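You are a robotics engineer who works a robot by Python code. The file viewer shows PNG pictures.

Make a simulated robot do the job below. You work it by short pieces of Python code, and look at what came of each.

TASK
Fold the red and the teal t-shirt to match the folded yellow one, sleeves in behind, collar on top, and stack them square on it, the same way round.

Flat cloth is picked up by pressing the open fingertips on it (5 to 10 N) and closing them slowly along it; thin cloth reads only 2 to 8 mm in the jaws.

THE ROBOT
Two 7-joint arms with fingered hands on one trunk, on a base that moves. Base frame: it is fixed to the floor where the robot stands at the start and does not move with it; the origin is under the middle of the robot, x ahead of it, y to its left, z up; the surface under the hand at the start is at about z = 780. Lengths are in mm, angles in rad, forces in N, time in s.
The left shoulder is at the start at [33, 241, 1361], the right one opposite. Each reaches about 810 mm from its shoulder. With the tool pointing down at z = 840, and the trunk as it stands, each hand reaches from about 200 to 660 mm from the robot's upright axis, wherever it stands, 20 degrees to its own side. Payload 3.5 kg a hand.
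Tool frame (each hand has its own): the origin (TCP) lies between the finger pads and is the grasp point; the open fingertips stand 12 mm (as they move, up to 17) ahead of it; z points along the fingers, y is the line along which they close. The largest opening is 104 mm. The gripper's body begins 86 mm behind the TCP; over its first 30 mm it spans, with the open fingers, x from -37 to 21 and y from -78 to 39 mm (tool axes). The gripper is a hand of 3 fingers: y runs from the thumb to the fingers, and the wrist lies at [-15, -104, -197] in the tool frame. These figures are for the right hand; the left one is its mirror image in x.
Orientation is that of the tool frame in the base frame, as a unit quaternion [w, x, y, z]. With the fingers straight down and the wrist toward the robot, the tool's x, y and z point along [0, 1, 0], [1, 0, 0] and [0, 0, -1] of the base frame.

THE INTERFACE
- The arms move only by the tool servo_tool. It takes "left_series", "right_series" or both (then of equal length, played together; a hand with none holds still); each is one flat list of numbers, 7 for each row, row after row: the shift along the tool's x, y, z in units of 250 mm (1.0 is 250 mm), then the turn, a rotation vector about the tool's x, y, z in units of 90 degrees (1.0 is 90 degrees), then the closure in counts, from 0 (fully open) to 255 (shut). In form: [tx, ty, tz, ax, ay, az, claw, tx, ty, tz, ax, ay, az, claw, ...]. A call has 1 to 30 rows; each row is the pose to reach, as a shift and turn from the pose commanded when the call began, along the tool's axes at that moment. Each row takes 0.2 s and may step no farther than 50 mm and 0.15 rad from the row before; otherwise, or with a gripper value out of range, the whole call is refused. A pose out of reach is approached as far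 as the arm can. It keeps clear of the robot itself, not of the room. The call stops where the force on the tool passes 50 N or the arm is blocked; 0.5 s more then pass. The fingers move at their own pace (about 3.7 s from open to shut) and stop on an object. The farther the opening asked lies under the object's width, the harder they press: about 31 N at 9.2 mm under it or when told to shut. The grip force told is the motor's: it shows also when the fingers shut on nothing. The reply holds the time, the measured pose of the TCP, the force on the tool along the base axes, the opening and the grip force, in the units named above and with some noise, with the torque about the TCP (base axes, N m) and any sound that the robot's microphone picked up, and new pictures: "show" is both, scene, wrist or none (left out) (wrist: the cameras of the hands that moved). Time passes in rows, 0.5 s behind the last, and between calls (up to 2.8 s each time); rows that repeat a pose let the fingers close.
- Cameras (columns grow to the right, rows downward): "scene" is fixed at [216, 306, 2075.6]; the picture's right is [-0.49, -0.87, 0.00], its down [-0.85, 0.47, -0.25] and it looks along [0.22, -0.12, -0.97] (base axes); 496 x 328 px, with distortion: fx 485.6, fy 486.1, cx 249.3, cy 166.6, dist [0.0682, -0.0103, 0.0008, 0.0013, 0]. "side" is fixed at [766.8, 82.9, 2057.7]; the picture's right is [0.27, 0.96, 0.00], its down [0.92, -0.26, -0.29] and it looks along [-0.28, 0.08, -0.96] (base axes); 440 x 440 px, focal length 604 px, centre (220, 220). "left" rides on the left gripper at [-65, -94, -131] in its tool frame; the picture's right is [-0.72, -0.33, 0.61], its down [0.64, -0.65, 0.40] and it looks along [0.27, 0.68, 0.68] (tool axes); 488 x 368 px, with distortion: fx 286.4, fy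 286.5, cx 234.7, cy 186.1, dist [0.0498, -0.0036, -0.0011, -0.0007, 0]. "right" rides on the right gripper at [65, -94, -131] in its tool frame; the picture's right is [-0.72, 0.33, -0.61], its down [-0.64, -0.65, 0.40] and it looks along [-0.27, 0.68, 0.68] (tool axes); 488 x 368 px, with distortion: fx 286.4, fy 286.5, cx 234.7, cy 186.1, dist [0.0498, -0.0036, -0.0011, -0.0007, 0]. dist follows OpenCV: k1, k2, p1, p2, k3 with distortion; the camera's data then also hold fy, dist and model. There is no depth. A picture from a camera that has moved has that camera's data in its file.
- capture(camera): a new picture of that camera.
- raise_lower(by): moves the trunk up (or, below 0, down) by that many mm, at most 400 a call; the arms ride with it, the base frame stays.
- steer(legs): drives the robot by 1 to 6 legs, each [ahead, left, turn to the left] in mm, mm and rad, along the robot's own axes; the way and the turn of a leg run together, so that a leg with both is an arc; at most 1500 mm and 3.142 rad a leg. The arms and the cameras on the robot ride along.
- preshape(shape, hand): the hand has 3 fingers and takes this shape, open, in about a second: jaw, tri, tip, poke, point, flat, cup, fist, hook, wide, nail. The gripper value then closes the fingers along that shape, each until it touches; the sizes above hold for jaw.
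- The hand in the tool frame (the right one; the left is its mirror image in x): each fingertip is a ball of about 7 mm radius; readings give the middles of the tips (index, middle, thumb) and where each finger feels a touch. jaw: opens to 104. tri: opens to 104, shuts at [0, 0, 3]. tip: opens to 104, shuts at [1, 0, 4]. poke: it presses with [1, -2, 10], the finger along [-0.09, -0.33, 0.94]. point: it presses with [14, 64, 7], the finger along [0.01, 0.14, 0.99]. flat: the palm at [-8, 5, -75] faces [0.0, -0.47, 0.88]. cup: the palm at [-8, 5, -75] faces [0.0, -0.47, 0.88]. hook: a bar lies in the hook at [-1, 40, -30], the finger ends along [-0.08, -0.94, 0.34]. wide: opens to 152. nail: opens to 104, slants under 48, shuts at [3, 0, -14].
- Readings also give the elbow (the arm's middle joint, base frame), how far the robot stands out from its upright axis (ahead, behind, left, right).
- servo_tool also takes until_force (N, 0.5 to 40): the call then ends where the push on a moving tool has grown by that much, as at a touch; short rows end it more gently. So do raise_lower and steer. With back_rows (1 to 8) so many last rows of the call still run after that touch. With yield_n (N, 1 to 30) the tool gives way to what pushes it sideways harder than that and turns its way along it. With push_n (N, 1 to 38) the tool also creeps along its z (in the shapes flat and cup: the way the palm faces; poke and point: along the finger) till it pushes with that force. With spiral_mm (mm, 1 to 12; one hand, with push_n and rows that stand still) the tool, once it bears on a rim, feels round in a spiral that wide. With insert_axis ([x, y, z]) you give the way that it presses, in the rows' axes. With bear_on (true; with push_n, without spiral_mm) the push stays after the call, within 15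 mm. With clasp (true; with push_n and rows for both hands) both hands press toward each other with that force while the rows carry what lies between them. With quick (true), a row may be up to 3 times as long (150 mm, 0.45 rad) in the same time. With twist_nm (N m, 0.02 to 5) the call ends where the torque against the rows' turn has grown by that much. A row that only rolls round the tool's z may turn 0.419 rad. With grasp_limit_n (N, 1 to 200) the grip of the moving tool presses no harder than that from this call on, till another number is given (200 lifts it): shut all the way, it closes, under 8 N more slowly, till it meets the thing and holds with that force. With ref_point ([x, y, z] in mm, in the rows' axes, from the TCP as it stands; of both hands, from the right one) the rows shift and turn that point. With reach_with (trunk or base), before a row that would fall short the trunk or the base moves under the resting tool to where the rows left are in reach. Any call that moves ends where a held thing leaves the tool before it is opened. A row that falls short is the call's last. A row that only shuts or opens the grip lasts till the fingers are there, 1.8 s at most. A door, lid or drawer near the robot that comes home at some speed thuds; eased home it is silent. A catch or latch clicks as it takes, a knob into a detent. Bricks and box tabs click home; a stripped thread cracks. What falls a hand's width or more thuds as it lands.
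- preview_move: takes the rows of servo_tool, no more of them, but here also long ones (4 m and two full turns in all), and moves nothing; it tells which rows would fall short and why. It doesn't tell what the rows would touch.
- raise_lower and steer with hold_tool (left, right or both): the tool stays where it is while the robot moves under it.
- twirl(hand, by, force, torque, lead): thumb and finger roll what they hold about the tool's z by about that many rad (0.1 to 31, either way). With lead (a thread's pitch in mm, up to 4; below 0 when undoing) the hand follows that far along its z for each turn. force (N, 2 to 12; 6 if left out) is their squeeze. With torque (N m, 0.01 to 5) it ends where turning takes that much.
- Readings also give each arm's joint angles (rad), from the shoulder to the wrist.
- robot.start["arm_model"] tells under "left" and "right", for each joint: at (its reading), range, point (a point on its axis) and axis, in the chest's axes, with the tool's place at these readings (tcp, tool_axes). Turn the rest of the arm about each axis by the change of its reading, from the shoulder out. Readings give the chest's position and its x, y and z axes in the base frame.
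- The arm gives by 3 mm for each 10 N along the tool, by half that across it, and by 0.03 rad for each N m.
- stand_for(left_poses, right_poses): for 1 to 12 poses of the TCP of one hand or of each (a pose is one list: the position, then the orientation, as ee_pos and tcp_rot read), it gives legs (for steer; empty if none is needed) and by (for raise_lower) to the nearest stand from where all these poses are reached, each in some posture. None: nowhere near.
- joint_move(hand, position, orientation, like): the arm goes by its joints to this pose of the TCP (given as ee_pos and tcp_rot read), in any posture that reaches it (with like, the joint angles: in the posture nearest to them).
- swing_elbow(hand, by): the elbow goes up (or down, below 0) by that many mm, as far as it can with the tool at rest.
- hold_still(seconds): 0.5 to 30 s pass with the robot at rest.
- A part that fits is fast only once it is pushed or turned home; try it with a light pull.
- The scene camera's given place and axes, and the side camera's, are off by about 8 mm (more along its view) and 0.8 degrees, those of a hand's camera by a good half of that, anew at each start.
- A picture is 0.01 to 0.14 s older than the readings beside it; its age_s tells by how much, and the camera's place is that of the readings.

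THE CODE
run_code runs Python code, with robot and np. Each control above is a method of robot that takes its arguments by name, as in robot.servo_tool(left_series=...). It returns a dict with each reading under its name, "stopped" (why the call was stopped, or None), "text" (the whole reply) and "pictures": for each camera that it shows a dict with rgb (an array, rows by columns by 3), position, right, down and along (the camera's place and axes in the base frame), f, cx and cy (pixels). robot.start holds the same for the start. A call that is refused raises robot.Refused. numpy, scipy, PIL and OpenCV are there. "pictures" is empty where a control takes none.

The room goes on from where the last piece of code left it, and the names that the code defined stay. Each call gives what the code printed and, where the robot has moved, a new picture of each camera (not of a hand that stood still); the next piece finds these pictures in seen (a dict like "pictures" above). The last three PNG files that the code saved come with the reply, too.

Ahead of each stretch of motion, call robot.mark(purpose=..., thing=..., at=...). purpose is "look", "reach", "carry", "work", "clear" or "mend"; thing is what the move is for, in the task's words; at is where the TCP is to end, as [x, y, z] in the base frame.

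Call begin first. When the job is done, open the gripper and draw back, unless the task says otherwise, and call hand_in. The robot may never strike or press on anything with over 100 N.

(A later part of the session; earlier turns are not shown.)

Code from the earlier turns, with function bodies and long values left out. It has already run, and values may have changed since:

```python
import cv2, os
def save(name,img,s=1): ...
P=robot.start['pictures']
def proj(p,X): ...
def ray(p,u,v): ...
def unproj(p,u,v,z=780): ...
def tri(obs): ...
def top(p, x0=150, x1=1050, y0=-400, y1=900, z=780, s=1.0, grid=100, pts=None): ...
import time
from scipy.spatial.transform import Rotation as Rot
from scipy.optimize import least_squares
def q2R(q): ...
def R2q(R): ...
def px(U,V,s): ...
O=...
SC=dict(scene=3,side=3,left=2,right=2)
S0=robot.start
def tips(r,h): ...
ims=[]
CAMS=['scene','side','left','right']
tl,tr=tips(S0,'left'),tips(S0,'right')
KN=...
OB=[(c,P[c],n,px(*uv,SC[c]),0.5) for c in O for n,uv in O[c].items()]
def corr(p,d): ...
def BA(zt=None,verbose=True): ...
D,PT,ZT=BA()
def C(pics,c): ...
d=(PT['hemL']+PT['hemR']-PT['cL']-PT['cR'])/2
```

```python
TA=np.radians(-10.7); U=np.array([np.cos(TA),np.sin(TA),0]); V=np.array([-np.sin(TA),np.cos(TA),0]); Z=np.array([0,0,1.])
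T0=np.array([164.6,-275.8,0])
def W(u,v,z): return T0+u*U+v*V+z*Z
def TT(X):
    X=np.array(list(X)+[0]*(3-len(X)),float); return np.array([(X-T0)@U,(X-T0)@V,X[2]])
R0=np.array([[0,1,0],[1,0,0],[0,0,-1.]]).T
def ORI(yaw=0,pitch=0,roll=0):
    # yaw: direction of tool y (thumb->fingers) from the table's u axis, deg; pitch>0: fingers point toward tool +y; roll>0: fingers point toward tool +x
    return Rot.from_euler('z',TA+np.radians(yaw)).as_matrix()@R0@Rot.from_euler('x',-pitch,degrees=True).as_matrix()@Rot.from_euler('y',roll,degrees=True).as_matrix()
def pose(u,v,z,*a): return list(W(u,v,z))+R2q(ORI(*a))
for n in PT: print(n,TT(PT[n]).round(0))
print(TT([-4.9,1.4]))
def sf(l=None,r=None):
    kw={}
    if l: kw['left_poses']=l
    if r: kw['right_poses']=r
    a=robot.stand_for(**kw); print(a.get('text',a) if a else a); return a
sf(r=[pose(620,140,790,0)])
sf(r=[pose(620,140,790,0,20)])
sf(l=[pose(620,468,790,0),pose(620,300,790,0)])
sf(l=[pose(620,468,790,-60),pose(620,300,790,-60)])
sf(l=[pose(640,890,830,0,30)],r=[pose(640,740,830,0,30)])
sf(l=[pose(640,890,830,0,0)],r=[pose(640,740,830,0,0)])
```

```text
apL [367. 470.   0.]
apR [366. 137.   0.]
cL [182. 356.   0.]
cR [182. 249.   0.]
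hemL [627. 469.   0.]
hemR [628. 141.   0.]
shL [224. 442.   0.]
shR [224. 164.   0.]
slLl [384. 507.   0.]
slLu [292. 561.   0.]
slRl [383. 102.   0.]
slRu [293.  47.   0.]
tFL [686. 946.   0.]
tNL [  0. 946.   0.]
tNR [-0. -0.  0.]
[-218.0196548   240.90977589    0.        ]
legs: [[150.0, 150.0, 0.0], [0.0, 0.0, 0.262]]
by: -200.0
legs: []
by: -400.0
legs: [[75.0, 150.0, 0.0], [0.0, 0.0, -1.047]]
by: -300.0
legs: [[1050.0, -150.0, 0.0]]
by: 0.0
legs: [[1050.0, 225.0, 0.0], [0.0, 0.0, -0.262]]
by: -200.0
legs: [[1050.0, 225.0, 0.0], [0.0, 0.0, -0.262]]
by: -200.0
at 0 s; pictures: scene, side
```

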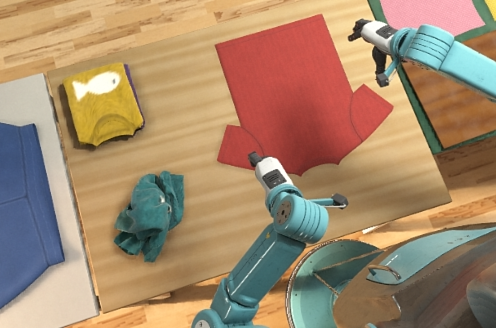

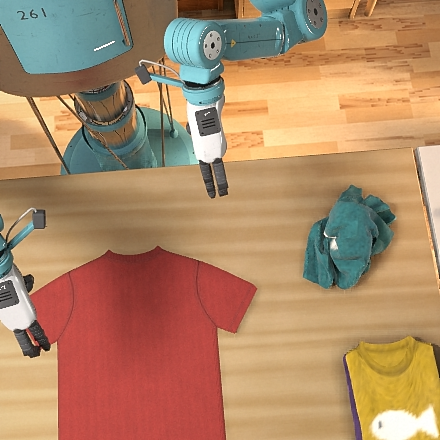

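```python
sc,sd=C(P,'scene'),C(P,'side')
print(tri([(sc,*px(1110,803,3)),(sd,*px(381,135,3))]))
print(tri([(sc,*px(1100,835,3)),(sd,*px(397,150,3))]))
print(tri([(sc,*px(1345,690,3)),(sd,*px(82,218,3))]))
print(tri([(sc,*px(1172,778,3)),(sd,*px(312,138,3))]))
for z in (900,1000,1050,1100,1150): print(z,unproj(sd,*px(220,288,3),z).round(),unproj(sc,*px(1290,682,3),z).round(),unproj(sc,*px(1000,930,3),z).round(),unproj(sd,*px(490,175,3),z).round())
AM=S0['arm_model']
def fk(h,q):
    m=AM[h]; R=np.eye(3); t=np.zeros(3); pts=[]; axs=[]
    for i in range(7):
        a=np.array(m['axis'][i]); a=a/np.linalg.norm(a); p=np.array(m['point'][i])
        pts.append(R@p+t); axs.append(R@a)
        Ri=Rot.from_rotvec(a*(q[i]-m['at'][i])).as_matrix()
        t=R@(p-Ri@p)+t; R=R@Ri
    return R@np.array(m['tcp'])+t, R@np.array(m['tool_axes']).T, np.array(pts), np.array(axs)
def chest_for(u,v,head,dz,pitch=2.1):
    Rz=Rot.from_euler('z',TA+np.radians(head)).as_matrix()
    return W(u,v,0)+Rz@np.array([18,0,1361.5+dz]), Rz@Rot.from_euler('y',pitch,degrees=True).as_matrix()
def ik(h,pos,R,ch,q0=None,it=60):
    cp,cR=ch; p=cR.T@(np.array(pos)-cp); Rt=cR.T@R
    q=np.array(AM[h]['at'] if q0 is None else q0,float); lim=np.array(AM[h]['range'])
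    for k in range(it):
        x,Rx,pts,axs=fk(h,q)
        e=np.r_[p-x,200*Rot.from_matrix(Rt@Rx.T).as_rotvec()]
        if np.linalg.norm(e)<.5: break
        J=np.vstack([np.cross(axs,x-pts).T,200*axs.T])
        act=np.ones(7)
        for _ in range(3):
            Ja=J*act; dq=Ja.T@np.linalg.solve(Ja@Ja.T+15**2*np.eye(6),e)
            bad=((q<=lim[:,0]+.021)&(dq<0))|((q>=lim[:,1]-.021)&(dq>0))
            if not bad.any(): break
            act[bad]=0
        dq*=min(1,.3/np.abs(dq).max())
        q=np.clip(q+dq,lim[:,0]+.02,lim[:,1]-.02)
    return q,np.linalg.norm(e),pts@cR.T+cp
for dz in (0,-100,-200,-300):
  for pitch in (0,20,40):
    ch=chest_for(-120,300,0,dz); best=0
    for u in range(400,800,10):
        q,e,_=ik('left',W(u,400,800),ORI(0,pitch),ch)
        if e<2: best=u
    print(dz,pitch,best)
```

```text
(array([ 144.39405732,   86.93191615, 1143.88870858]), [array([ 0.2, -0. ]), array([0.2, 0.1])])
(array([ 127.12527211,   93.49483201, 1099.98282764]), [array([-0.1, -0. ]), array([-0.1, -0. ])])
(array([ 132.31523491,  -93.88765084, 1113.77621876]), [array([ 1.2, -0.2]), array([1.3, 0.4])])
(array([ 140.34322485,   47.69585409, 1151.33278012]), [array([-0.2,  0. ]), array([-0.2, -0. ])])
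900 [ 70. -52. 900.] [ 140. -146.  900.] [ 85. 155. 900.] [ 33. 156. 900.]
1000 [ 130.  -40. 1000.] [ 146. -107. 1000.] [  96.  167. 1000.] [  96.  150. 1000.]
1050 [ 160.  -34. 1050.] [ 150.  -88. 1050.] [ 101.  174. 1050.] [ 128.  147. 1050.]
1100 [ 190.  -28. 1100.] [ 153.  -69. 1100.] [ 107.  180. 1100.] [ 159.  144. 1100.]
1150 [ 220.  -22. 1150.] [ 156.  -50. 1150.] [ 112.  187. 1150.] [ 191.  141. 1150.]
0 0 460
0 20 480
0 40 440
-100 0 520
-100 20 560
-100 40 550
-200 0 570
-200 20 610
-200 40 620
-300 0 590
-300 20 640
-300 40 660
at 0 s; pictures: none, as the robot has not moved
```

```python
def rel_row(p0,R0_,p,R,claw):
    return list(R0_.T@(np.array(p)-p0)/250)+list(Rot.from_matrix(R0_.T@R).as_rotvec()/(np.pi/2))+[claw]
p0=np.array(S0['right_ee_pos']);Rr=q2R(S0['right_tcp_rot'])
for pitch in (0,25):
  for u in (450,500,550,600,650,700):
    a=robot.preview_move(right_series=rel_row(p0,Rr,W(u,100,800),ORI(0,pitch),0))
    print(pitch,u,a['text'])
```

```text
0 450 right hand would fall short: row 1 (row 1: the arm is stretched; short by 32.0 mm and 0.017 rad; the last pose is in reach with the trunk moved by -100.0 mm; with reach_with the robot looks for a place from which the rows are in reach)
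right fingertips at the last pose, as now bent (base frame): [[683.0, -266.0, 797.0], [681.0, -283.0, 796.0], [567.0, -250.0, 798.0]]
0 500 right hand would fall short: row 1 (row 1: the arm is stretched; short by 78.0 mm and 0.052 rad; the last pose is in reach with the trunk moved by -200.0 mm; with reach_with the robot looks for a place from which the rows are in reach)
right fingertips at the last pose, as now bent (base frame): [[733.0, -275.0, 797.0], [730.0, -292.0, 796.0], [617.0, -259.0, 798.0]]
0 550 right hand would fall short: row 1 (row 1: the arm is stretched; short by 123.0 mm and 0.07 rad; the last pose is in reach with the trunk moved by -250.0 mm; with reach_with the robot looks for a place from which the rows are in reach)
right fingertips at the last pose, as now bent (base frame): [[782.0, -285.0, 797.0], [780.0, -301.0, 796.0], [666.0, -269.0, 798.0]]
0 600 right hand would fall short: row 1 (row 1: the arm is stretched; short by 166.0 mm and 0.087 rad; the last pose is in reach with the trunk moved by -350.0 mm; with reach_with the robot looks for a place from which the rows are in reach)
right fingertips at the last pose, as now bent (base frame): [[831.0, -294.0, 797.0], [829.0, -311.0, 796.0], [715.0, -278.0, 798.0]]
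0 650 right hand would fall short: row 1 (row 1: the arm is stretched; short by 210.0 mm and 0.087 rad; the last pose is in reach with the trunk moved by -350.0 mm; with reach_with the robot looks for a place from which the rows are in reach)
right fingertips at the last pose, as now bent (base frame): [[880.0, -303.0, 797.0], [878.0, -320.0, 796.0], [764.0, -287.0, 798.0]]
0 700 right hand would fall short: row 1 (row 1: the arm is stretched; short by 254.0 mm and 0.105 rad; no clear posture reaches the last pose from here; it does with the base 200.0 mm ahead and 0.0 to the left and the trunk moved by -300.0; with reach_with the robot looks for a place from which the rows are in reach)
right fingertips at the last pose, as now bent (base frame): [[929.0, -312.0, 797.0], [927.0, -329.0, 796.0], [813.0, -296.0, 798.0]]
25 450 right hand would fall short: row 1 (row 1: the arm is stretched; short by 18.0 mm and 0.035 rad; the last pose is in reach with the trunk moved by -100.0 mm; with reach_with the robot looks for a place from which the rows are in reach)
right fingertips at the last pose, as now bent (base frame): [[679.0, -265.0, 822.0], [677.0, -282.0, 821.0], [574.0, -251.0, 773.0]]
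25 500 right hand would fall short: row 1 (row 1: the arm is stretched; short by 52.0 mm and 0.087 rad; the last pose is in reach with the trunk moved by -150.0 mm; with reach_with the robot looks for a place from which the rows are in reach)
right fingertips at the last pose, as now bent (base frame): [[729.0, -274.0, 822.0], [727.0, -291.0, 821.0], [623.0, -261.0, 773.0]]
25 550 right hand would fall short: row 1 (row 1: the arm is stretched; short by 93.0 mm and 0.14 rad; the last pose is in reach with the trunk moved by -200.0 mm; with reach_with the robot looks for a place from which the rows are in reach)
right fingertips at the last pose, as now bent (base frame): [[778.0, -284.0, 822.0], [776.0, -301.0, 821.0], [672.0, -270.0, 773.0]]
25 600 right hand would fall short: row 1 (row 1: the arm is stretched; short by 137.0 mm and 0.175 rad; the last pose is in reach with the trunk moved by -250.0 mm; with reach_with the robot looks for a place from which the rows are in reach)
right fingertips at the last pose, as now bent (base frame): [[827.0, -293.0, 822.0], [825.0, -310.0, 821.0], [721.0, -279.0, 773.0]]
25 650 right hand would fall short: row 1 (row 1: the arm is stretched; short by 182.0 mm and 0.209 rad; the last pose is in reach with the trunk moved by -350.0 mm; with reach_with the robot looks for a place from which the rows are in reach)
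right fingertips at the last pose, as now bent (base frame): [[876.0, -302.0, 822.0], [874.0, -319.0, 821.0], [770.0, -288.0, 773.0]]
25 700 right hand would fall short: row 1 (row 1: the arm is stretched; short by 227.0 mm and 0.244 rad; the last pose is in reach with the trunk moved by -400.0 mm; with reach_with the robot looks for a place from which the rows are in reach)
right fingertips at the last pose, as now bent (base frame): [[925.0, -311.0, 822.0], [923.0, -328.0, 821.0], [819.0, -298.0, 773.0]]
at 0 s; pictures: scene, side
```

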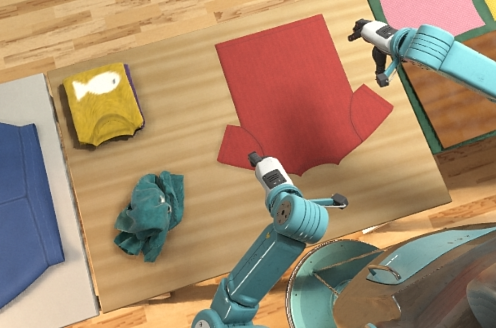

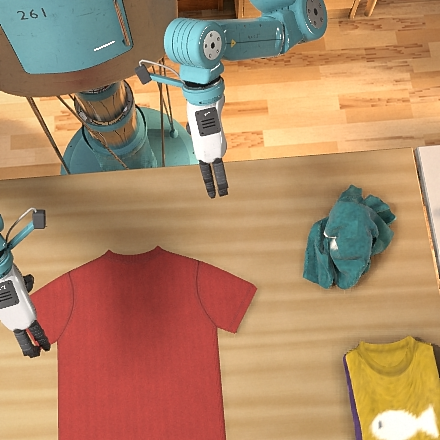

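```python
def sfu(l=None,r=None,tag=''):
    kw={}
    if l: kw['left_poses']=l
    if r: kw['right_poses']=r
    a=robot.stand_for(**kw)
    if not a or a.get('legs') is None: print(tag,None); return
    x,y,h=CUR['robot x, y, heading']
    for f,lf,t in a['legs']:
        x+=f*np.cos(h)-lf*np.sin(h); y+=f*np.sin(h)+lf*np.cos(h); h+=t
    print(tag,'stand uv',TT([x,y])[:2].round(),'head',round(np.degrees(h-TA)),'by',a['by'])
CUR=S0
for pitch in (0,25,50):
  for z in (830,1050):
    for u in (440,520,560,600,640):
        sfu([pose(u,890,z,0,pitch)],[pose(u,740,z,0,pitch)],f'p{pitch} z{z} u{u}')
```

```text
p0 z830 u440 stand uv [-141.  637.] head 11 by -200.0
p0 z830 u520 stand uv [-141.  637.] head 11 by -200.0
p0 z830 u560 stand uv [771. 660.] head -19 by -200.0
p0 z830 u600 stand uv [771. 660.] head -19 by -200.0
p0 z830 u640 stand uv [771. 660.] head -4 by -200.0
p0 z1050 u440 stand uv [-141.  637.] head 11 by -200.0
p0 z1050 u520 stand uv [-141.  637.] head 11 by -200.0
p0 z1050 u560 stand uv [844. 674.] head -4 by 0.0
p0 z1050 u600 stand uv [844. 674.] head -4 by 0.0
p0 z1050 u640 stand uv [844. 674.] head -4 by 0.0
p25 z830 u440 stand uv [-141.  637.] head 11 by -200.0
p25 z830 u520 stand uv [-141.  637.] head 11 by -200.0
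p25 z830 u560 stand uv [-141.  637.] head 11 by -200.0
p25 z830 u600 None
p25 z830 u640 stand uv [771. 660.] head -4 by -200.0
p25 z1050 u440 stand uv [-127.  564.] head 11 by -200.0
p25 z1050 u520 stand uv [-141.  637.] head 11 by -200.0
p25 z1050 u560 stand uv [-141.  637.] head 11 by -200.0
p25 z1050 u600 stand uv [-141.  637.] head 11 by -200.0
p25 z1050 u640 stand uv [844. 674.] head -4 by -100.0
p50 z830 u440 stand uv [-215.  623.] head 11 by -300.0
p50 z830 u520 stand uv [-229.  697.] head 11 by -300.0
p50 z830 u560 stand uv [-229.  697.] head 11 by -300.0
p50 z830 u600 None
p50 z830 u640 None
p50 z1050 u440 stand uv [-127.  564.] head 11 by -200.0
p50 z1050 u520 stand uv [-141.  637.] head 11 by -200.0
p50 z1050 u560 stand uv [-141.  637.] head 11 by -200.0
p50 z1050 u600 stand uv [-141.  637.] head 11 by -200.0
p50 z1050 u640 stand uv [-141.  637.] head 11 by -200.0
at 0 s; pictures: scene, side
```

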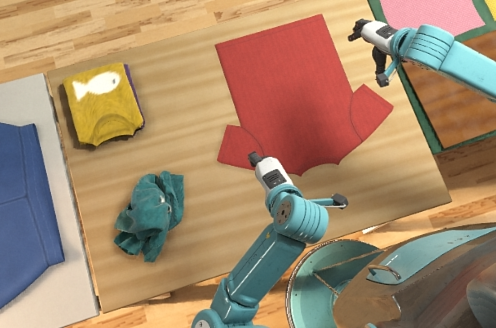

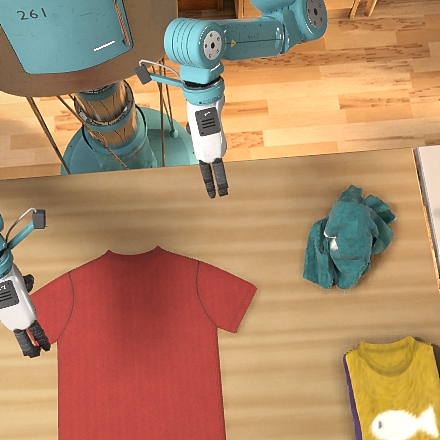

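```python
print(TT(unproj(sc,*px(510,885,3),0)),TT(unproj(sc,*px(1092,693,3),0)))
def topT(p,u0=-50,u1=720,v0=-30,v1=990,z=790,s=1.3,grid=100,pts=None):
    H=int((u1-u0)*s);Wd=int((v1-v0)*s)
    us=u1-(np.arange(H)+.5)/s; vs=v1-(np.arange(Wd)+.5)/s
    uu,vv=np.meshgrid(us,vs,indexing='ij')
    X=T0+uu[...,None]*U+vv[...,None]*V+z*Z
    uv=proj(p,X).astype(np.float32)
    im=cv2.remap(p['rgb'],uv[...,0],uv[...,1],cv2.INTER_CUBIC)
    if grid:
        ov=im.copy()
        gu=range(int(np.ceil(u0/grid))*grid,u1+1,grid); gv=range(int(np.ceil(v0/grid))*grid,v1+1,grid)
        for x in gu: r=int((u1-x)*s); cv2.line(ov,(0,r),(Wd,r),(255,255,255),1)
        for y in gv: c=int((v1-y)*s); cv2.line(ov,(c,0),(c,H),(255,255,255),1)
        im=cv2.addWeighted(ov,.3,im,.7,0)
        for x in gu: cv2.putText(im,str(x),(2,int((u1-x)*s)-2),0,.45,(0,0,255),1)
        for y in gv: cv2.putText(im,str(y),(int((v1-y)*s)+2,12),0,.45,(0,0,255),1)
    for q in (pts if pts is not None else []):
        cv2.circle(im,(int((v1-q[1])*s),int((u1-q[0])*s)),4,(0,255,0),1)
    return im
save('a.png',topT(sc))
save('b.png',np.hstack([topT(c,60,360,620,920,z=810,s=3,grid=50) for c in(sc,sd)]))
# yaw range of one hand, tool down
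for h in('left','right'):
  for dz in(-100,-180):
    for (du,dv) in((350,100),(450,100),(450,0),(400,200)):
        if h=='right': dv=-dv
        ch=chest_for(0,0,0,dz); out=[]
        for sg in(1,-1):
            q=None; last=0
            for yaw in range(0,200,5):
                q,e,_=ik(h,W(du,dv,800),ORI(sg*yaw),ch,q)
                if e>2: break
                last=yaw
            out.append(sg*last)
        print(h,dz,du,dv,out)
```

```text
[ 19.69295075 894.56925633   0.        ] [26.16747832 41.74892016  0.        ]
left -100 350 100 [95, -195]
left -100 450 100 [130, -150]
left -100 450 0 [80, -130]
left -100 400 200 [125, -195]
left -180 350 100 [75, -195]
left -180 450 100 [80, -195]
left -180 450 0 [65, -155]
left -180 400 200 [95, -195]
right -100 350 -100 [195, -95]
right -100 450 -100 [150, -130]
right -100 450 0 [130, -80]
right -100 400 -200 [195, -125]
right -180 350 -100 [195, -75]
right -180 450 -100 [195, -80]
right -180 450 0 [155, -65]
right -180 400 -200 [195, -95]
at 0 s; pictures: a.png, b.png
```

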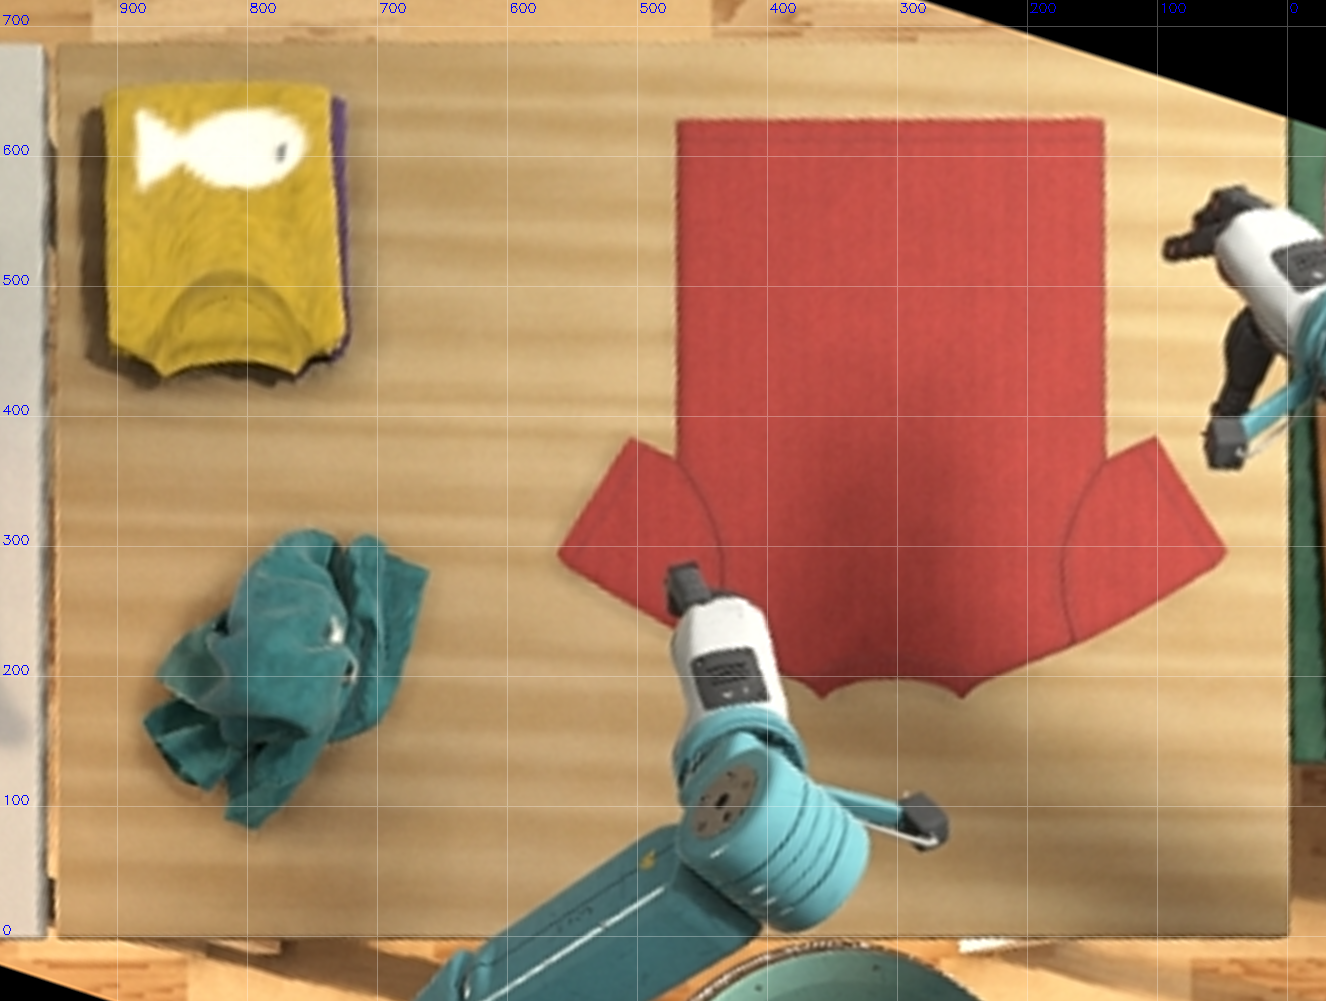

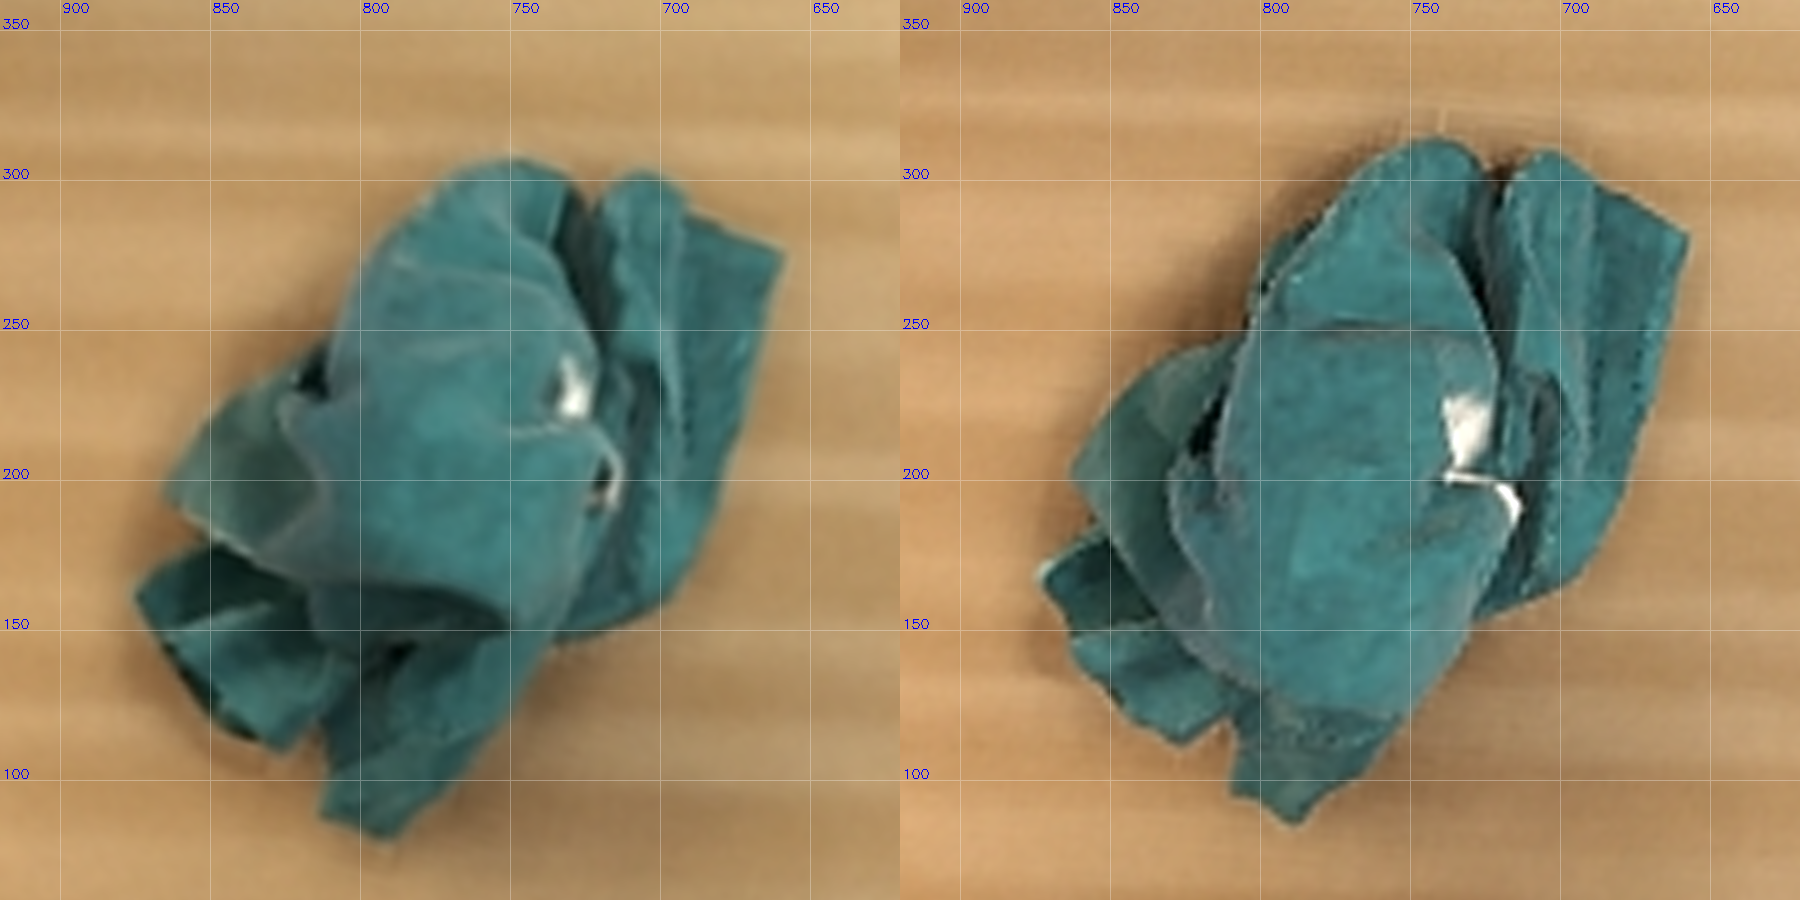

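```python
def rot(ax,deg): return Rot.from_rotvec(np.array(ax,float)*np.radians(deg)).as_matrix()
def segd(a,b,c,d):
    t=np.linspace(0,1,9)[:,None]; A=a+(b-a)*t; B=c+(d-c)*t
    return np.sqrt(((A[:,None]-B[None])**2).sum(-1)).min()
def caps(h,pts,p,R):
    s=1 if h=='right' else -1
    L=lambda x,y,z:p+R@np.array([s*x,y,z])
    return [(pts[1],pts[3],50),(pts[3],pts[5],48),(pts[5],L(-8,-25,-105),48),(L(-8,-10,-90),L(0,0,-10),25),(L(65,-94,-131),L(0,-70,-150),20)]
def clear(cl,cr): return min(segd(a,b,c,d)-r-s for a,b,r in cl for c,d,s in cr)
def evalpath(ch,L,Rr_):
    ql=qr=None; worst=0; cl=1e9; ext=0
    for (pl,Rl),(pr,Rr2) in zip(L,Rr_):
        ql,e1,a=ik('left',pl,Rl,ch,ql); qr,e2,b=ik('right',pr,Rr2,ch,qr)
        worst=max(worst,e1,e2); cl=min(cl,clear(caps('left',a,pl,Rl),caps('right',b,pr,Rr2)))
        ext=max(ext,np.linalg.norm(a[5]-a[1]),np.linalg.norm(b[5]-b[1]))
    return round(worst),round(cl),round(ext)
def arc(p0,p1,h,R,ax,ang,n=5):
    return [(p0+(p1-p0)*(1-np.cos(np.pi*t))/2+Z*h*np.sin(np.pi*t),rot(ax,ang*t)@R) for t in np.linspace(0,1,n)]
for opt in(1,2):
  res=[]
  for head in((15,25,35,45) if opt==1 else (-15,-25,-35,-45)):
    for vs in((-50,0,50,100) if opt==1 else (100,150,200,250)):
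      for us in(-200,-150):
        ch=chest_for(us,vs,head,-170)
        if opt==1:
            L=arc(W(170,235,798),W(170,-60,805),120,ORI(-70),U,45); Rr_=arc(W(478,152,798),W(478,20,805),60,ORI(35),U,45)
        else:
            Rr_=arc(W(170,235,798),W(170,-60,805),120,ORI(70),U,45); L=arc(W(478,152,798),W(478,20,805),60,ORI(-25),U,45)
        r=evalpath(ch,L,Rr_)
        if r[0]<3: print(opt,head,vs,us,r)
```

```text
2 -35 150 -150 (2, 100, 583)
at 0 s; pictures: none, as the robot has not moved
```

```python
def errs(h,ch,path):
    q=None;o=[]
    for p,R in path:
        q,e,a=ik(h,p,R,ch,q,it=100); o.append(int(e))
    return o
for head,vs,us in((35,0,-150),(35,50,-150),(45,0,-150),(-35,150,-150),(-45,150,-150),(-45,200,-150)):
    ch=chest_for(us,vs,head,-170)
    if head>0:
        L=arc(W(170,235,798),W(170,-60,805),120,ORI(-70),U,45); Rr_=arc(W(478,152,798),W(478,20,805),60,ORI(35),U,45)
    else:
        Rr_=arc(W(170,235,798),W(170,-60,805),120,ORI(70),U,45); L=arc(W(478,152,798),W(478,20,805),60,ORI(-25),U,45)
    print(head,vs,us,errs('left',ch,L),errs('right',ch,Rr_),evalpath(ch,L,Rr_))
# tool-down range map, left hand
for dz in(0,-100,-170):
  for yaw,pitch in((0,0),(0,35),(0,-35),(-45,0),(-90,0)):
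    ch=chest_for(0,0,0,dz); ok=[]; q=None
    for dv in(70,160):
        ok=[u for u in range(200,800,20) if ik('left',W(u,dv,798),ORI(yaw,pitch),ch,None,100)[1]<2]
        print(dz,yaw,pitch,dv,(min(ok),max(ok)) if ok else None,end=' | ')
    print()
```

```text
35 0 -150 [0, 0, 0, 40, 108] [0, 0, 0, 0, 0] (108, 76, 499)
35 50 -150 [0, 0, 0, 81, 151] [0, 0, 0, 0, 0] (151, 57, 486)
45 0 -150 [0, 0, 0, 77, 138] [0, 0, 0, 0, 0] (139, 119, 503)
-35 150 -150 [0, 0, 0, 0, 1] [0, 0, 0, 0, 0] (2, 100, 583)
-45 150 -150 [0, 0, 0, 0, 0] [25, 0, 0, 0, 4] (25, 115, 583)
-45 200 -150 [0, 0, 0, 0, 0] [0, 0, 0, 0, 21] (21, 114, 581)
0 0 0 70 (200, 560) | 0 0 0 160 (200, 580) | 
0 0 35 70 (200, 560) | 0 0 35 160 (200, 580) | 
0 0 -35 70 (200, 460) | 0 0 -35 160 (200, 480) | 
0 -45 0 70 (200, 540) | 0 -45 0 160 (200, 540) | 
0 -90 0 70 (200, 460) | 0 -90 0 160 (200, 460) | 
-100 0 0 70 (200, 640) | -100 0 0 160 (200, 640) | 
-100 0 35 70 (200, 660) | -100 0 35 160 (200, 680) | 
-100 0 -35 70 (200, 520) | -100 0 -35 160 (200, 540) | 
-100 -45 0 70 (200, 600) | -100 -45 0 160 (200, 620) | 
-100 -90 0 70 (200, 540) | -100 -90 0 160 (200, 540) | 
-170 0 0 70 (200, 660) | -170 0 0 160 (280, 680) | 
-170 0 35 70 (200, 700) | -170 0 35 160 (200, 720) | 
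-170 0 -35 70 (200, 540) | -170 0 -35 160 (200, 560) | 
-170 -45 0 70 (220, 640) | -170 -45 0 160 (240, 640) | 
-170 -90 0 70 (200, 560) | -170 -90 0 160 (200, 560) |
at 0 s; pictures: none, as the robot has not moved
```

```python
KM={}
for h in('left','right'):
    m=AM[h]; A=np.array(m['axis'],float); A/=np.linalg.norm(A,axis=1)[:,None]
    K=np.array([[[0,-a[2],a[1]],[a[2],0,-a[0]],[-a[1],a[0],0]] for a in A])
    KM[h]=(A,np.array(m['point'],float),K,K@K,np.array(m['at']),np.array(m['tcp']),np.array(m['tool_axes']).T,np.array(m['range']))
I3=np.eye(3)
def fk(h,q):
    A,Pp,K,K2,at,tcp,ta,_=KM[h]; d=q-at
    Rs=I3+np.sin(d)[:,None,None]*K+(1-np.cos(d))[:,None,None]*K2
    R=I3;t=np.zeros(3);pts=np.empty((7,3));axs=np.empty((7,3))
    for i in range(7):
        pts[i]=R@Pp[i]+t; axs[i]=R@A[i]; R=R@Rs[i]; t=pts[i]-R@Pp[i]
    return R@tcp+t,R@ta,pts,axs
def chest_clear(ch,cs):
    cp,cR=ch; m=1e9
    for a,b,r in cs[1:]:
        X=(a+(b-a)*np.linspace(0,1,7)[:,None]-cp)@cR
        d=np.maximum(np.abs(X-[0,0,-130])-[110,110,130],0)
        m=min(m,(np.linalg.norm(d,axis=1)-60-r).min())
    return m
def evalpath(ch,L,Rr_):
    ql=qr=None; worst=0; cl=1e9; ext=0; cc=1e9; lm=9
    for (pl,Rl),(pr,Rr2) in zip(L,Rr_):
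        ql,e1,a=ik('left',pl,Rl,ch,ql,30); qr,e2,b=ik('right',pr,Rr2,ch,qr,30)
        worst=max(worst,e1,e2)
        if worst>3: return round(worst),0,0,0,0
        c1,c2=caps('left',a,pl,Rl),caps('right',b,pr,Rr2)
        cl=min(cl,clear(c1,c2)); cc=min(cc,chest_clear(ch,c1),chest_clear(ch,c2))
        ext=max(ext,np.linalg.norm(a[5]-a[1]),np.linalg.norm(b[5]-b[1]))
        for q in(ql,qr): lm=min(lm,(q-KM['left'][7][:,0])[[1,5]].min(),(KM['left'][7][:,1]-q)[[1,3,5]].min())
    return round(worst),round(cl),round(cc),round(ext),round(lm,2)
rng=np.random.default_rng(0); t0=time.time(); RES=[]
while time.time()-t0<50:
    opt=rng.integers(1,3); us=rng.choice([-200,-170,-140])
    if opt==1:
        head=rng.choice([10,15,20,25,30,40]); vs=rng.choice([-100,-50,0,50]); yn=rng.choice([-90,-70,-45,-20]); yf=rng.choice([0,20,40,60])
    else:
        head=-rng.choice([20,30,40,50]); vs=rng.choice([50,100,150,200]); yn=rng.choice([90,70,45,20]); yf=-rng.choice([0,20,40,60])
    rn=rng.choice([0,20,40]); rf=rng.choice([0,20,40])
    ch=chest_for(us,vs,head,-170)
    N=arc(W(170,235,798),W(170,-60,805),120,ORI(yn),U,rn,3); F=arc(W(478,152,798),W(478,20,805),60,ORI(yf),U,rf,3)
    r=evalpath(ch,*((N,F) if opt==1 else (F,N)))
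    if r[0]<3: RES.append((min(r[1]-20,r[2],(583-r[3])*2,r[4]*200),opt,us,vs,head,yn,rn,yf,rf,r))
RES.sort(key=lambda x:-x[0])
for o in(1,2):
    for r in [r for r in RES if r[1]==o][:14]: print([int(x) for x in r[:-1]],r[-1])
```

```text
[46, 1, -140, -50, 25, -90, 0, 40, 0] (0, 116, 47, 560, np.float64(0.4))
[40, 1, -170, -100, 40, -70, 0, 60, 0] (0, 139, 40, 563, np.float64(0.27))
[40, 1, -170, -100, 40, -70, 0, 60, 40] (0, 152, 40, 563, np.float64(0.27))
[40, 1, -170, -50, 30, -90, 0, 40, 20] (0, 118, 40, 562, np.float64(0.25))
[40, 1, -170, -100, 40, -70, 0, 60, 40] (0, 152, 40, 563, np.float64(0.27))
[40, 1, -170, -100, 40, -70, 0, 60, 20] (0, 141, 40, 563, np.float64(0.27))
[40, 1, -170, -100, 40, -70, 0, 40, 40] (0, 131, 40, 551, np.float64(0.27))
[40, 1, -170, -50, 30, -90, 0, 20, 20] (0, 105, 40, 562, np.float64(0.25))
[39, 1, -140, -100, 40, -90, 0, 20, 40] (0, 121, 39, 542, np.float64(0.25))
[39, 1, -140, -100, 40, -90, 0, 40, 20] (0, 118, 39, 542, np.float64(0.25))
[39, 1, -140, -100, 40, -90, 0, 20, 20] (0, 119, 39, 542, np.float64(0.25))
[39, 1, -140, -50, 30, -90, 0, 20, 0] (0, 95, 39, 541, np.float64(0.32))
[39, 1, -140, -100, 40, -90, 0, 0, 0] (0, 81, 39, 551, np.float64(0.25))
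[39, 1, -140, -100, 40, -90, 0, 40, 40] (0, 122, 39, 542, np.float64(0.25))
[39, 2, -170, 150, -20, 90, 0, -40, 0] (0, 86, 39, 563, np.float64(0.24))
[39, 2, -170, 150, -20, 90, 40, -20, 0] (0, 61, 39, 559, np.float64(0.24))
[39, 2, -170, 150, -20, 90, 40, -40, 0] (0, 86, 39, 563, np.float64(0.24))
[38, 2, -140, 200, -20, 90, 0, -20, 0] (0, 75, 52, 564, np.float64(0.31))
[38, 2, -140, 200, -20, 90, 20, -20, 0] (0, 75, 52, 564, np.float64(0.31))
[38, 2, -140, 200, -20, 90, 0, -20, 0] (0, 75, 52, 564, np.float64(0.31))
[37, 2, -140, 200, -30, 90, 0, -40, 20] (0, 114, 37, 563, np.float64(0.26))
[37, 2, -140, 200, -30, 90, 0, -40, 0] (0, 114, 37, 525, np.float64(0.26))
[37, 2, -140, 200, -30, 90, 20, -40, 0] (0, 114, 37, 525, np.float64(0.26))
[37, 2, -140, 200, -30, 90, 0, -20, 0] (0, 85, 37, 525, np.float64(0.26))
[37, 2, -140, 200, -30, 90, 20, -40, 0] (0, 114, 37, 525, np.float64(0.26))
[35, 2, -140, 150, -20, 90, 20, -40, 0] (0, 97, 35, 538, np.float64(0.29))
[35, 2, -140, 150, -20, 90, 0, -40, 0] (0, 97, 35, 538, np.float64(0.29))
[35, 2, -140, 150, -20, 90, 20, -20, 0] (0, 69, 35, 536, np.float64(0.29))
at 0 s; pictures: none, as the robot has not moved
```

```python
def score(r): return -999 if r[0]>2 else min(r[1]-20,r[2],(583-r[3])*2,r[4]*200)
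t0=time.time(); OUT=[]
for us in(-180,-150):
 for vs in(75,110,145):
  for head in(-25,-32,-40):
    ch=chest_for(us,vs,head,-180); bb=[]
    for sg in(1,-1):
        best=(-999,)
        for yn in(90,65):
          for yf in(-25,-45):
            for rn in ((0,30) if sg==1 else (0,)):
                N=arc(W(170,sg*235,798),W(170,-sg*60,805),120,ORI(yn),U,sg*rn,3); F=arc(W(478,sg*152,798),W(478,sg*20,805),60,ORI(yf),U,sg*20,3)
                r=evalpath(ch,F,N)
                if score(r)>best[0]: best=(round(score(r)),yn,yf,rn,r[1:])
        bb.append(best)
    print(us,vs,head,bb)
print(time.time()-t0)
for a in [(860,900),(900,790),(1000,720),(1100,740)]:
    print([unproj(sc,*px(*a,3),z).round() for z in(100,200,300)])
for a in [(585,470),(540,380),(420,322),(185,515),(230,395)]:
    print([unproj(sd,*px(*a,3),z).round() for z in(100,200,300)])
```

```text
-180 75 -25 [(-999,), (-999,)]
-180 75 -32 [(-999,), (22, 90, -25, 0, (108, 51, 572, np.float64(0.25)))]
-180 75 -40 [(-999,), (37, 65, -25, 0, (124, 37, 540, np.float64(0.21)))]
-180 110 -25 [(2, 65, -25, 0, (69, 2, 557, np.float64(0.08))), (-999,)]
-180 110 -32 [(-999,), (-999,)]
-180 110 -40 [(-999,), (42, 65, -25, 0, (126, 50, 562, np.float64(0.29)))]
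-180 145 -25 [(14, 90, -25, 0, (68, 26, 576, np.float64(0.11))), (-999,)]
-180 145 -32 [(3, 65, -25, 0, (85, 3, 548, np.float64(0.07))), (-999,)]
-180 145 -40 [(-999,), (0, 65, -25, 0, (126, 62, 583, np.float64(0.36)))]
-150 75 -25 [(-15, 65, -25, 0, (75, -15, 515, np.float64(0.02))), (8, 90, -25, 0, (109, 67, 579, np.float64(0.26)))]
-150 75 -32 [(-999,), (54, 90, -25, 0, (116, 54, 551, np.float64(0.33)))]
-150 75 -40 [(-999,), (35, 90, -25, 0, (117, 35, 537, np.float64(0.18)))]
-150 110 -25 [(12, 90, -25, 0, (73, 12, 534, np.float64(0.07))), (-999,)]
-150 110 -32 [(-14, 65, -25, 0, (92, -14, 506, np.float64(0.03))), (20, 90, -45, 0, (120, 66, 573, np.float64(0.41)))]
-150 110 -40 [(-999,), (48, 90, -25, 0, (117, 48, 551, np.float64(0.25)))]
-150 145 -25 [(27, 90, -25, 0, (77, 27, 554, np.float64(0.18))), (-999,)]
-150 145 -32 [(10, 90, -25, 0, (87, 12, 526, np.float64(0.05))), (-999,)]
-150 145 -40 [(-16, 65, -25, 0, (110, -16, 495, np.float64(0.02))), (38, 65, -45, 0, (131, 62, 564, np.float64(0.44)))]
2.7657127380371094
[array([112., 193., 100.]), array([117., 199., 200.]), array([122., 204., 300.])]
[array([209.,  78., 100.]), array([209.,  89., 200.]), array([209., 101., 300.])]
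[array([226., -86., 100.]), array([225., -66., 200.]), array([224., -46., 300.])]
[array([ 141., -190.,  100.]), array([ 145., -165.,  200.]), array([ 148., -140.,  300.])]
[array([-62., 216., 100.]), array([-20., 210., 200.]), array([ 23., 203., 300.])]
[array([-188.,  195.,  100.]), array([-139.,  189.,  200.]), array([-90., 183., 300.])]
[array([-300.,   75.,  100.]), array([-246.,   75.,  200.]), array([-192.,   76.,  300.])]
[array([-132., -245.,  100.]), array([ -86., -228.,  200.]), array([ -40., -211.,  300.])]
[array([-267., -164.,  100.]), array([-215., -151.,  200.]), array([-162., -138.,  300.])]
at 0 s; pictures: none, as the robot has not moved
```

```python
from scipy.interpolate import CubicSpline, PchipInterpolator
from scipy.spatial.transform import Slerp
HS=('left','right')
CMD={h:(np.array(S0[h+'_ee_pos']),q2R(S0[h+'_tcp_rot'])) for h in HS}
CLAW={h:0 for h in HS}
def cnt(w): return float(np.clip(255*(1-w/104.),0,255))
def meas(h,r=None):
    r=r or CUR; return np.array(r[h+'_ee_pos'],float),q2R(r[h+'_tcp_rot'])
def report(r):
    x,y,hd=r['robot x, y, heading']
    print('t',r['t'],'stopped',r['stopped'],'| stand',TT([x,y])[:2].round(),'head',round(np.degrees(hd-TA),1),'chest z',r['chest position'][2],'bow',round(np.degrees(np.arcsin(r['chest axes'][2][0]*np.cos(hd)+r['chest axes'][2][1]*np.sin(hd))),1))
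    for h in HS:
        print(' ',h,TT(r[h+'_ee_pos']).round(1),'F',r[h+'_wrist_force'],'w',r[h+'_width'],'g',r[h+'_grasp_force'])
    for ln in r['text'].split('\n'):
        k=ln.split(':')[0]
        if k not in S0 and not k.startswith('pictures'): print('   >',ln)
def upd(r,sync=HS):
    global CUR
    CUR=r
    for h in sync: CMD[h]=meas(h,r)
    report(r); return r
def ease(n,e=1.0):
    t=np.arange(1,n+1)/n
    a=min(.5,2.5/n)*e+1e-6   # short ramps, steady in the middle
    s=np.where(t<a,t*t/(2*a),np.where(t>1-a,1-a-(1-t)**2/(2*a),t-a/2))/(1-a)
    return s
def curve(h,wps,start=None,knots=None):
    # wps: list of (p,R,claw) ; None keeps the earlier value
    p,R=start[:2] if start else CMD[h]; c=start[2] if start else CLAW[h]
    Ps,Rs,Cs=[p],[R],[c]
    for w in wps:
        w=list(w)+[None]*(3-len(w))
        Ps.append(Ps[-1] if w[0] is None else np.array(w[0],float)); Rs.append(Rs[-1] if w[1] is None else w[1]); Cs.append(Cs[-1] if w[2] is None else w[2])
    if knots is None:
        d=[max(np.linalg.norm(Ps[i+1]-Ps[i]),300*Rot.from_matrix(Rs[i].T@Rs[i+1]).magnitude(),1) for i in range(len(wps))]
        knots=np.r_[0,np.cumsum(d)]/np.sum(d)
    f=PchipInterpolator(knots,np.array(Ps)); sl=Slerp(knots,Rot.from_matrix(np.array(Rs)))
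    return lambda s:(f(s),sl(min(max(s,0),1)).as_matrix(),float(np.interp(s,knots,Cs)))
def sample(fs,step=40,astep=.13,nmin=2):
    for n in range(nmin,200):
        out={h:[f(s) for s in ease(n)] for h,f in fs.items()}; ok=True
        for h,f in fs.items():
            q=[f(0)]+out[h]
            if any(np.linalg.norm(b[0]-a[0])>step or Rot.from_matrix(a[1].T@b[1]).magnitude()>astep for a,b in zip(q,q[1:])): ok=False;break
        if ok: return out
def series(h,rows):
    p0,R0_=CMD[h]; return [float(x) for p,R,c in rows for x in rel_row(p0,R0_,p,R,int(round(c)))]
def prev(rows,verbose=False):
    n=len(next(iter(rows.values()))); idx=np.unique(np.linspace(0,n-1,min(n,30)).round().astype(int))
    a=robot.preview_move(**{h+'_series':series(h,[rw[i] for i in idx]) for h,rw in rows.items()})
    bad='fall short' in a['text'] and 'would fall short' in a['text']
    if bad or verbose: print('PREVIEW',a['text'])
    return not bad
def play(rows,check=True,**kw):
    if check and not prev(rows): raise RuntimeError('falls short')
    n=len(next(iter(rows.values()))); k=int(np.ceil(n/30)); m=int(np.ceil(n/k))
    for i in range(0,n,m):
        part={h:rw[i:i+m] for h,rw in rows.items()}
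        r=robot.servo_tool(**{h+'_series':series(h,rw) for h,rw in part.items()},**kw)
        sync=[]
        for h,rw in part.items():
            CMD[h]=rw[-1][:2]; CLAW[h]=rw[-1][2]; p,R=meas(h,r)
            if r['stopped'] or 'push_n' in kw or np.linalg.norm(p-CMD[h][0])>6:
                F=np.array(r[h+'_wrist_force']); zt=R[:,2]; fz=F@zt
                CMD[h]=(p-(zt*fz*.3+(F-zt*fz)*.15)*(1 if np.linalg.norm(F)>2.5 else 0), R if r['stopped'] else CMD[h][1])
        upd(r,[])
        if r['stopped']: break
    return r
def plan(L=None,R=None,step=40,astep=.13,nmin=2,knots=None):
    return sample({h:curve(h,w,knots=knots) for h,w in(('left',L),('right',R)) if w},step,astep,nmin)
def go(L=None,R=None,step=40,astep=.13,nmin=2,knots=None,**kw): return play(plan(L,R,step,astep,nmin,knots),**kw)
def mark(p,t,at): robot.mark(purpose=p,thing=t,at=[float(x) for x in at])
mark('reach','red t-shirt',W(268,438,815))
r=upd(robot.raise_lower(by=-170))
print(r['chest position'],r['chest axes'],r['stands out'])
rows=plan([(W(268,438,818),ORI(-105))],[(W(268,168,818),ORI(105))])
print(len(rows['left'])); prev(rows,True)
```

```text
t 2.7 stopped None | stand [-218.  241.] head 10.9 chest z 1191.7 bow 8.0
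  left [127.7 475.4 908.4] F [-0.3, -0.2, 0.1] w 103.7 g 0.0
  right [352.7 170.4 882.8] F [0.4, -0.2, -0.3] w 103.7 g 0.0
[49.9, -0.1, 1191.7] [[0.9903, 0.0, -0.139], [0.0, 1.0, 0.0], [0.139, 0.0, 0.9903]] [620.0, 240.0, 440.0, 400.0]
19
PREVIEW every row is in reach
left fingertips at the last pose, as now bent (base frame): [[479.0, 56.0, 814.0], [494.0, 47.0, 813.0], [535.0, 158.0, 815.0]]
right fingertips at the last pose, as now bent (base frame): [[449.0, -103.0, 814.0], [466.0, -101.0, 813.0], [464.0, -219.0, 815.0]]
at 3 s; pictures: scene, right, left, side
```

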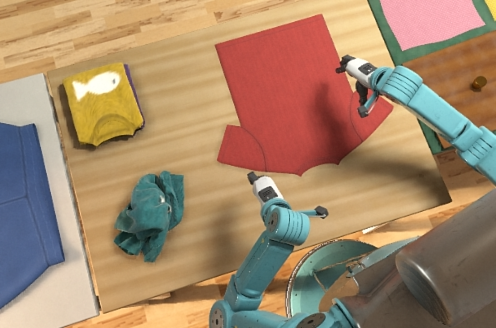

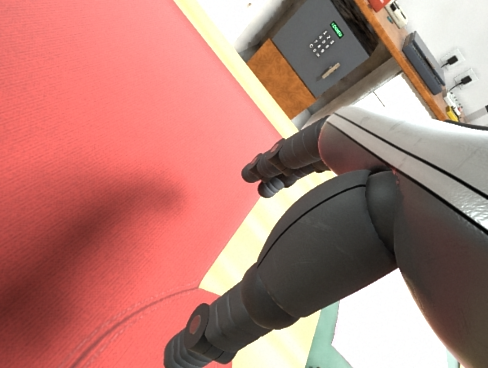

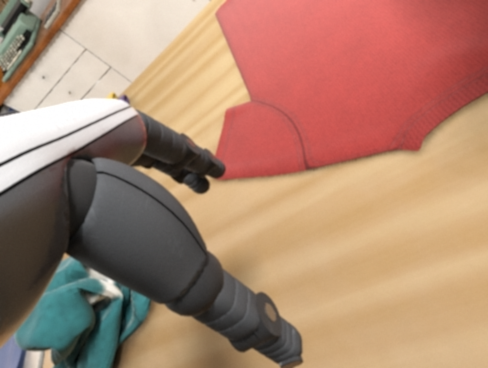

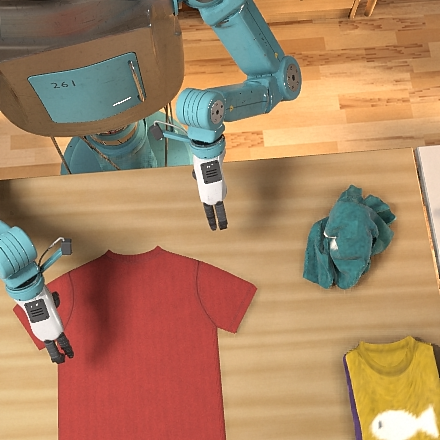

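```python
S1=dict(seen); 
def chest_for(u,v,head,dz=-170,pitch=8.0,dx=55):
    Rz=Rot.from_euler('z',TA+np.radians(head)).as_matrix()
    return W(u,v,0)+Rz@np.array([dx,0,1361.5+dz]), Rz@Rot.from_euler('y',pitch,degrees=True).as_matrix()
mark('reach','red t-shirt',W(268,438,798))
r=go([(W(240,440,850),ORI(-85)),(W(268,438,812),ORI(-105))],[(W(280,168,845),ORI(85)),(W(268,168,812),ORI(105))],astep=.145,show='wrist')
R1=r
def stay(n,hs=HS): return {h:[(*CMD[h],CLAW[h])]*n for h in hs}
r=play(stay(7),check=False,push_n=4,show='both')
R2=r
print(r['text'])
```

```text
t 6.5 stopped None | stand [-218.  241.] head 10.9 chest z 1191.6 bow 8.0
  left [268.  438.5 811.2] F [-0.7, 0.2, 0.6] w 103.7 g 0.0
  right [267.7 167.6 810.8] F [0.0, -0.2, -0.1] w 103.7 g 0.1
   > left joints allow a turn about the tool's z of: [0.698, -3.316]
   > right joints allow a turn about the tool's z of: [2.793, -2.443]
t 8.3 stopped None | stand [-218.  241.] head 10.9 chest z 1191.5 bow 8.0
  left [267.7 438.5 800.9] F [-0.2, -0.5, 0.4] w 103.7 g 0.0
  right [268.2 168.  798.7] F [-0.4, 0.3, 0.1] w 103.7 g 0.0
   > left_mean force: [-0.38, -0.5, 0.29]
   > right_mean force: [-0.08, -0.06, 0.0]
   > left joints allow a turn about the tool's z of: [0.698, -3.142]
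   > right joints allow a turn about the tool's z of: [2.793, -2.269]
t: 8.3
left_ee_pos: [509.1, 105.4, 800.9]
left_tcp_rot: [0.0, 0.975, -0.222, -0.002]
left_wrist_force: [-0.2, -0.5, 0.4]
left_mean force: [-0.38, -0.5, 0.29]
left_ft_torque: [0.11, -0.05, 0.0]
left_width: 103.7
left_grasp_force: 0.0
left_shape: jaw
left_fingertips: [[-6.1, 58.4, 3.0], [10.5, 58.6, 4.6], [0.0, -58.8, 2.4]]
left_joint angles: [1.012, 0.264, -0.794, 1.005, 1.374, -1.583, -1.548]
left_elbow: [310.0, 299.0, 1014.0]
right_ee_pos: [459.3, -160.5, 798.7]
right_tcp_rot: [-0.001, -0.037, 0.999, -0.002]
right_wrist_force: [-0.4, 0.3, 0.1]
right_mean force: [-0.08, -0.06, 0.0]
right_ft_torque: [-0.06, -0.06, -0.01]
right_width: 103.7
right_grasp_force: 0.0
right_shape: jaw
right_fingertips: [[6.1, 58.2, 2.1], [-11.2, 59.1, 4.2], [-0.1, -59.1, 2.3]]
right_joint angles: [0.703, 0.557, -0.642, 1.546, 1.332, -1.428, -1.119]
right_elbow: [231.0, -385.0, 977.0]
left joints allow a turn about the tool's z of: [0.698, -3.142]
right joints allow a turn about the tool's z of: [2.793, -2.269]
trunk travel left (down, up): [-286.0, 468.0]
robot x, y, heading: [-4.9, 1.4, 0.003]
stands out: [620.0, 240.0, 380.0, 460.0]
chest position: [50.1, -0.0, 1191.5]
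chest axes: [[0.9903, 0.0, -0.1392], [0.0, 1.0, 0.0], [0.1392, 0.0, 0.9903]]
at 8 s; pictures: scene, right, left, side
```

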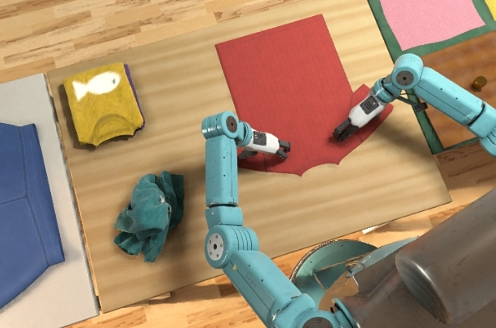

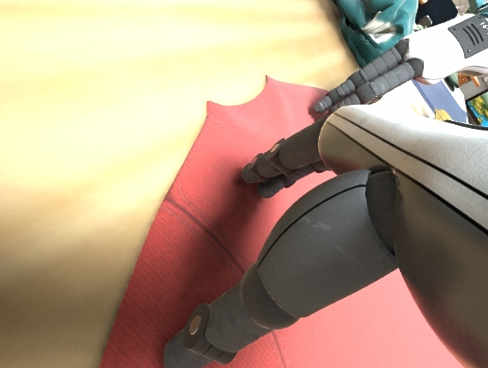

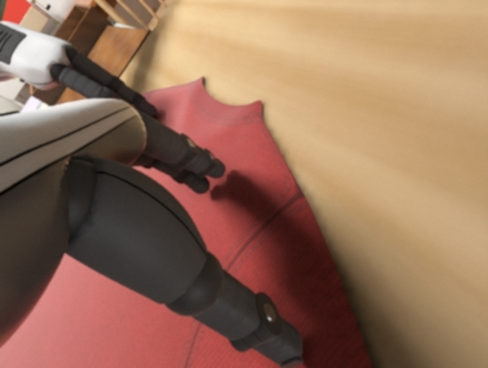

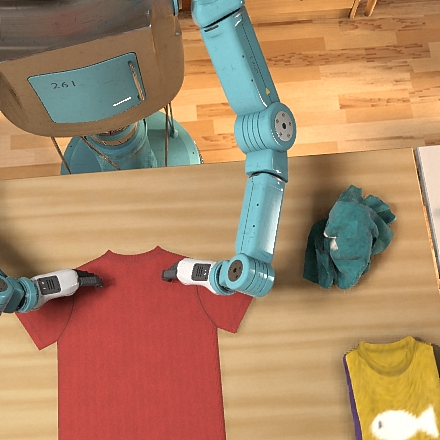

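```python
r=play(stay(8),check=False,push_n=5,show='both')
R3=r
print(r['left_fingertips'],r['right_fingertips'])
```

```text
t 10.1 stopped None | stand [-218.  241.] head 10.9 chest z 1191.6 bow 8.0
  left [267.6 438.4 792.4] F [0.0, 1.2, 4.1] w 103.7 g 0.0
  right [268.3 168.9 792.1] F [-0.7, -1.3, 4.5] w 103.7 g 0.0
   > left_mean force: [-0.02, 0.38, 1.95]
   > right_mean force: [-0.55, -0.8, 2.56]
   > left joints allow a turn about the tool's z of: [0.524, -3.142]
   > right joints allow a turn about the tool's z of: [2.618, -2.269]
[[-6.1, 58.4, 3.0], [10.5, 58.6, 4.6], [0.0, -58.8, 2.4]] [[6.1, 58.2, 2.1], [-11.2, 59.1, 4.2], [-0.1, -60.8, 1.7]]
at 10 s; pictures: scene, right, left, side
```

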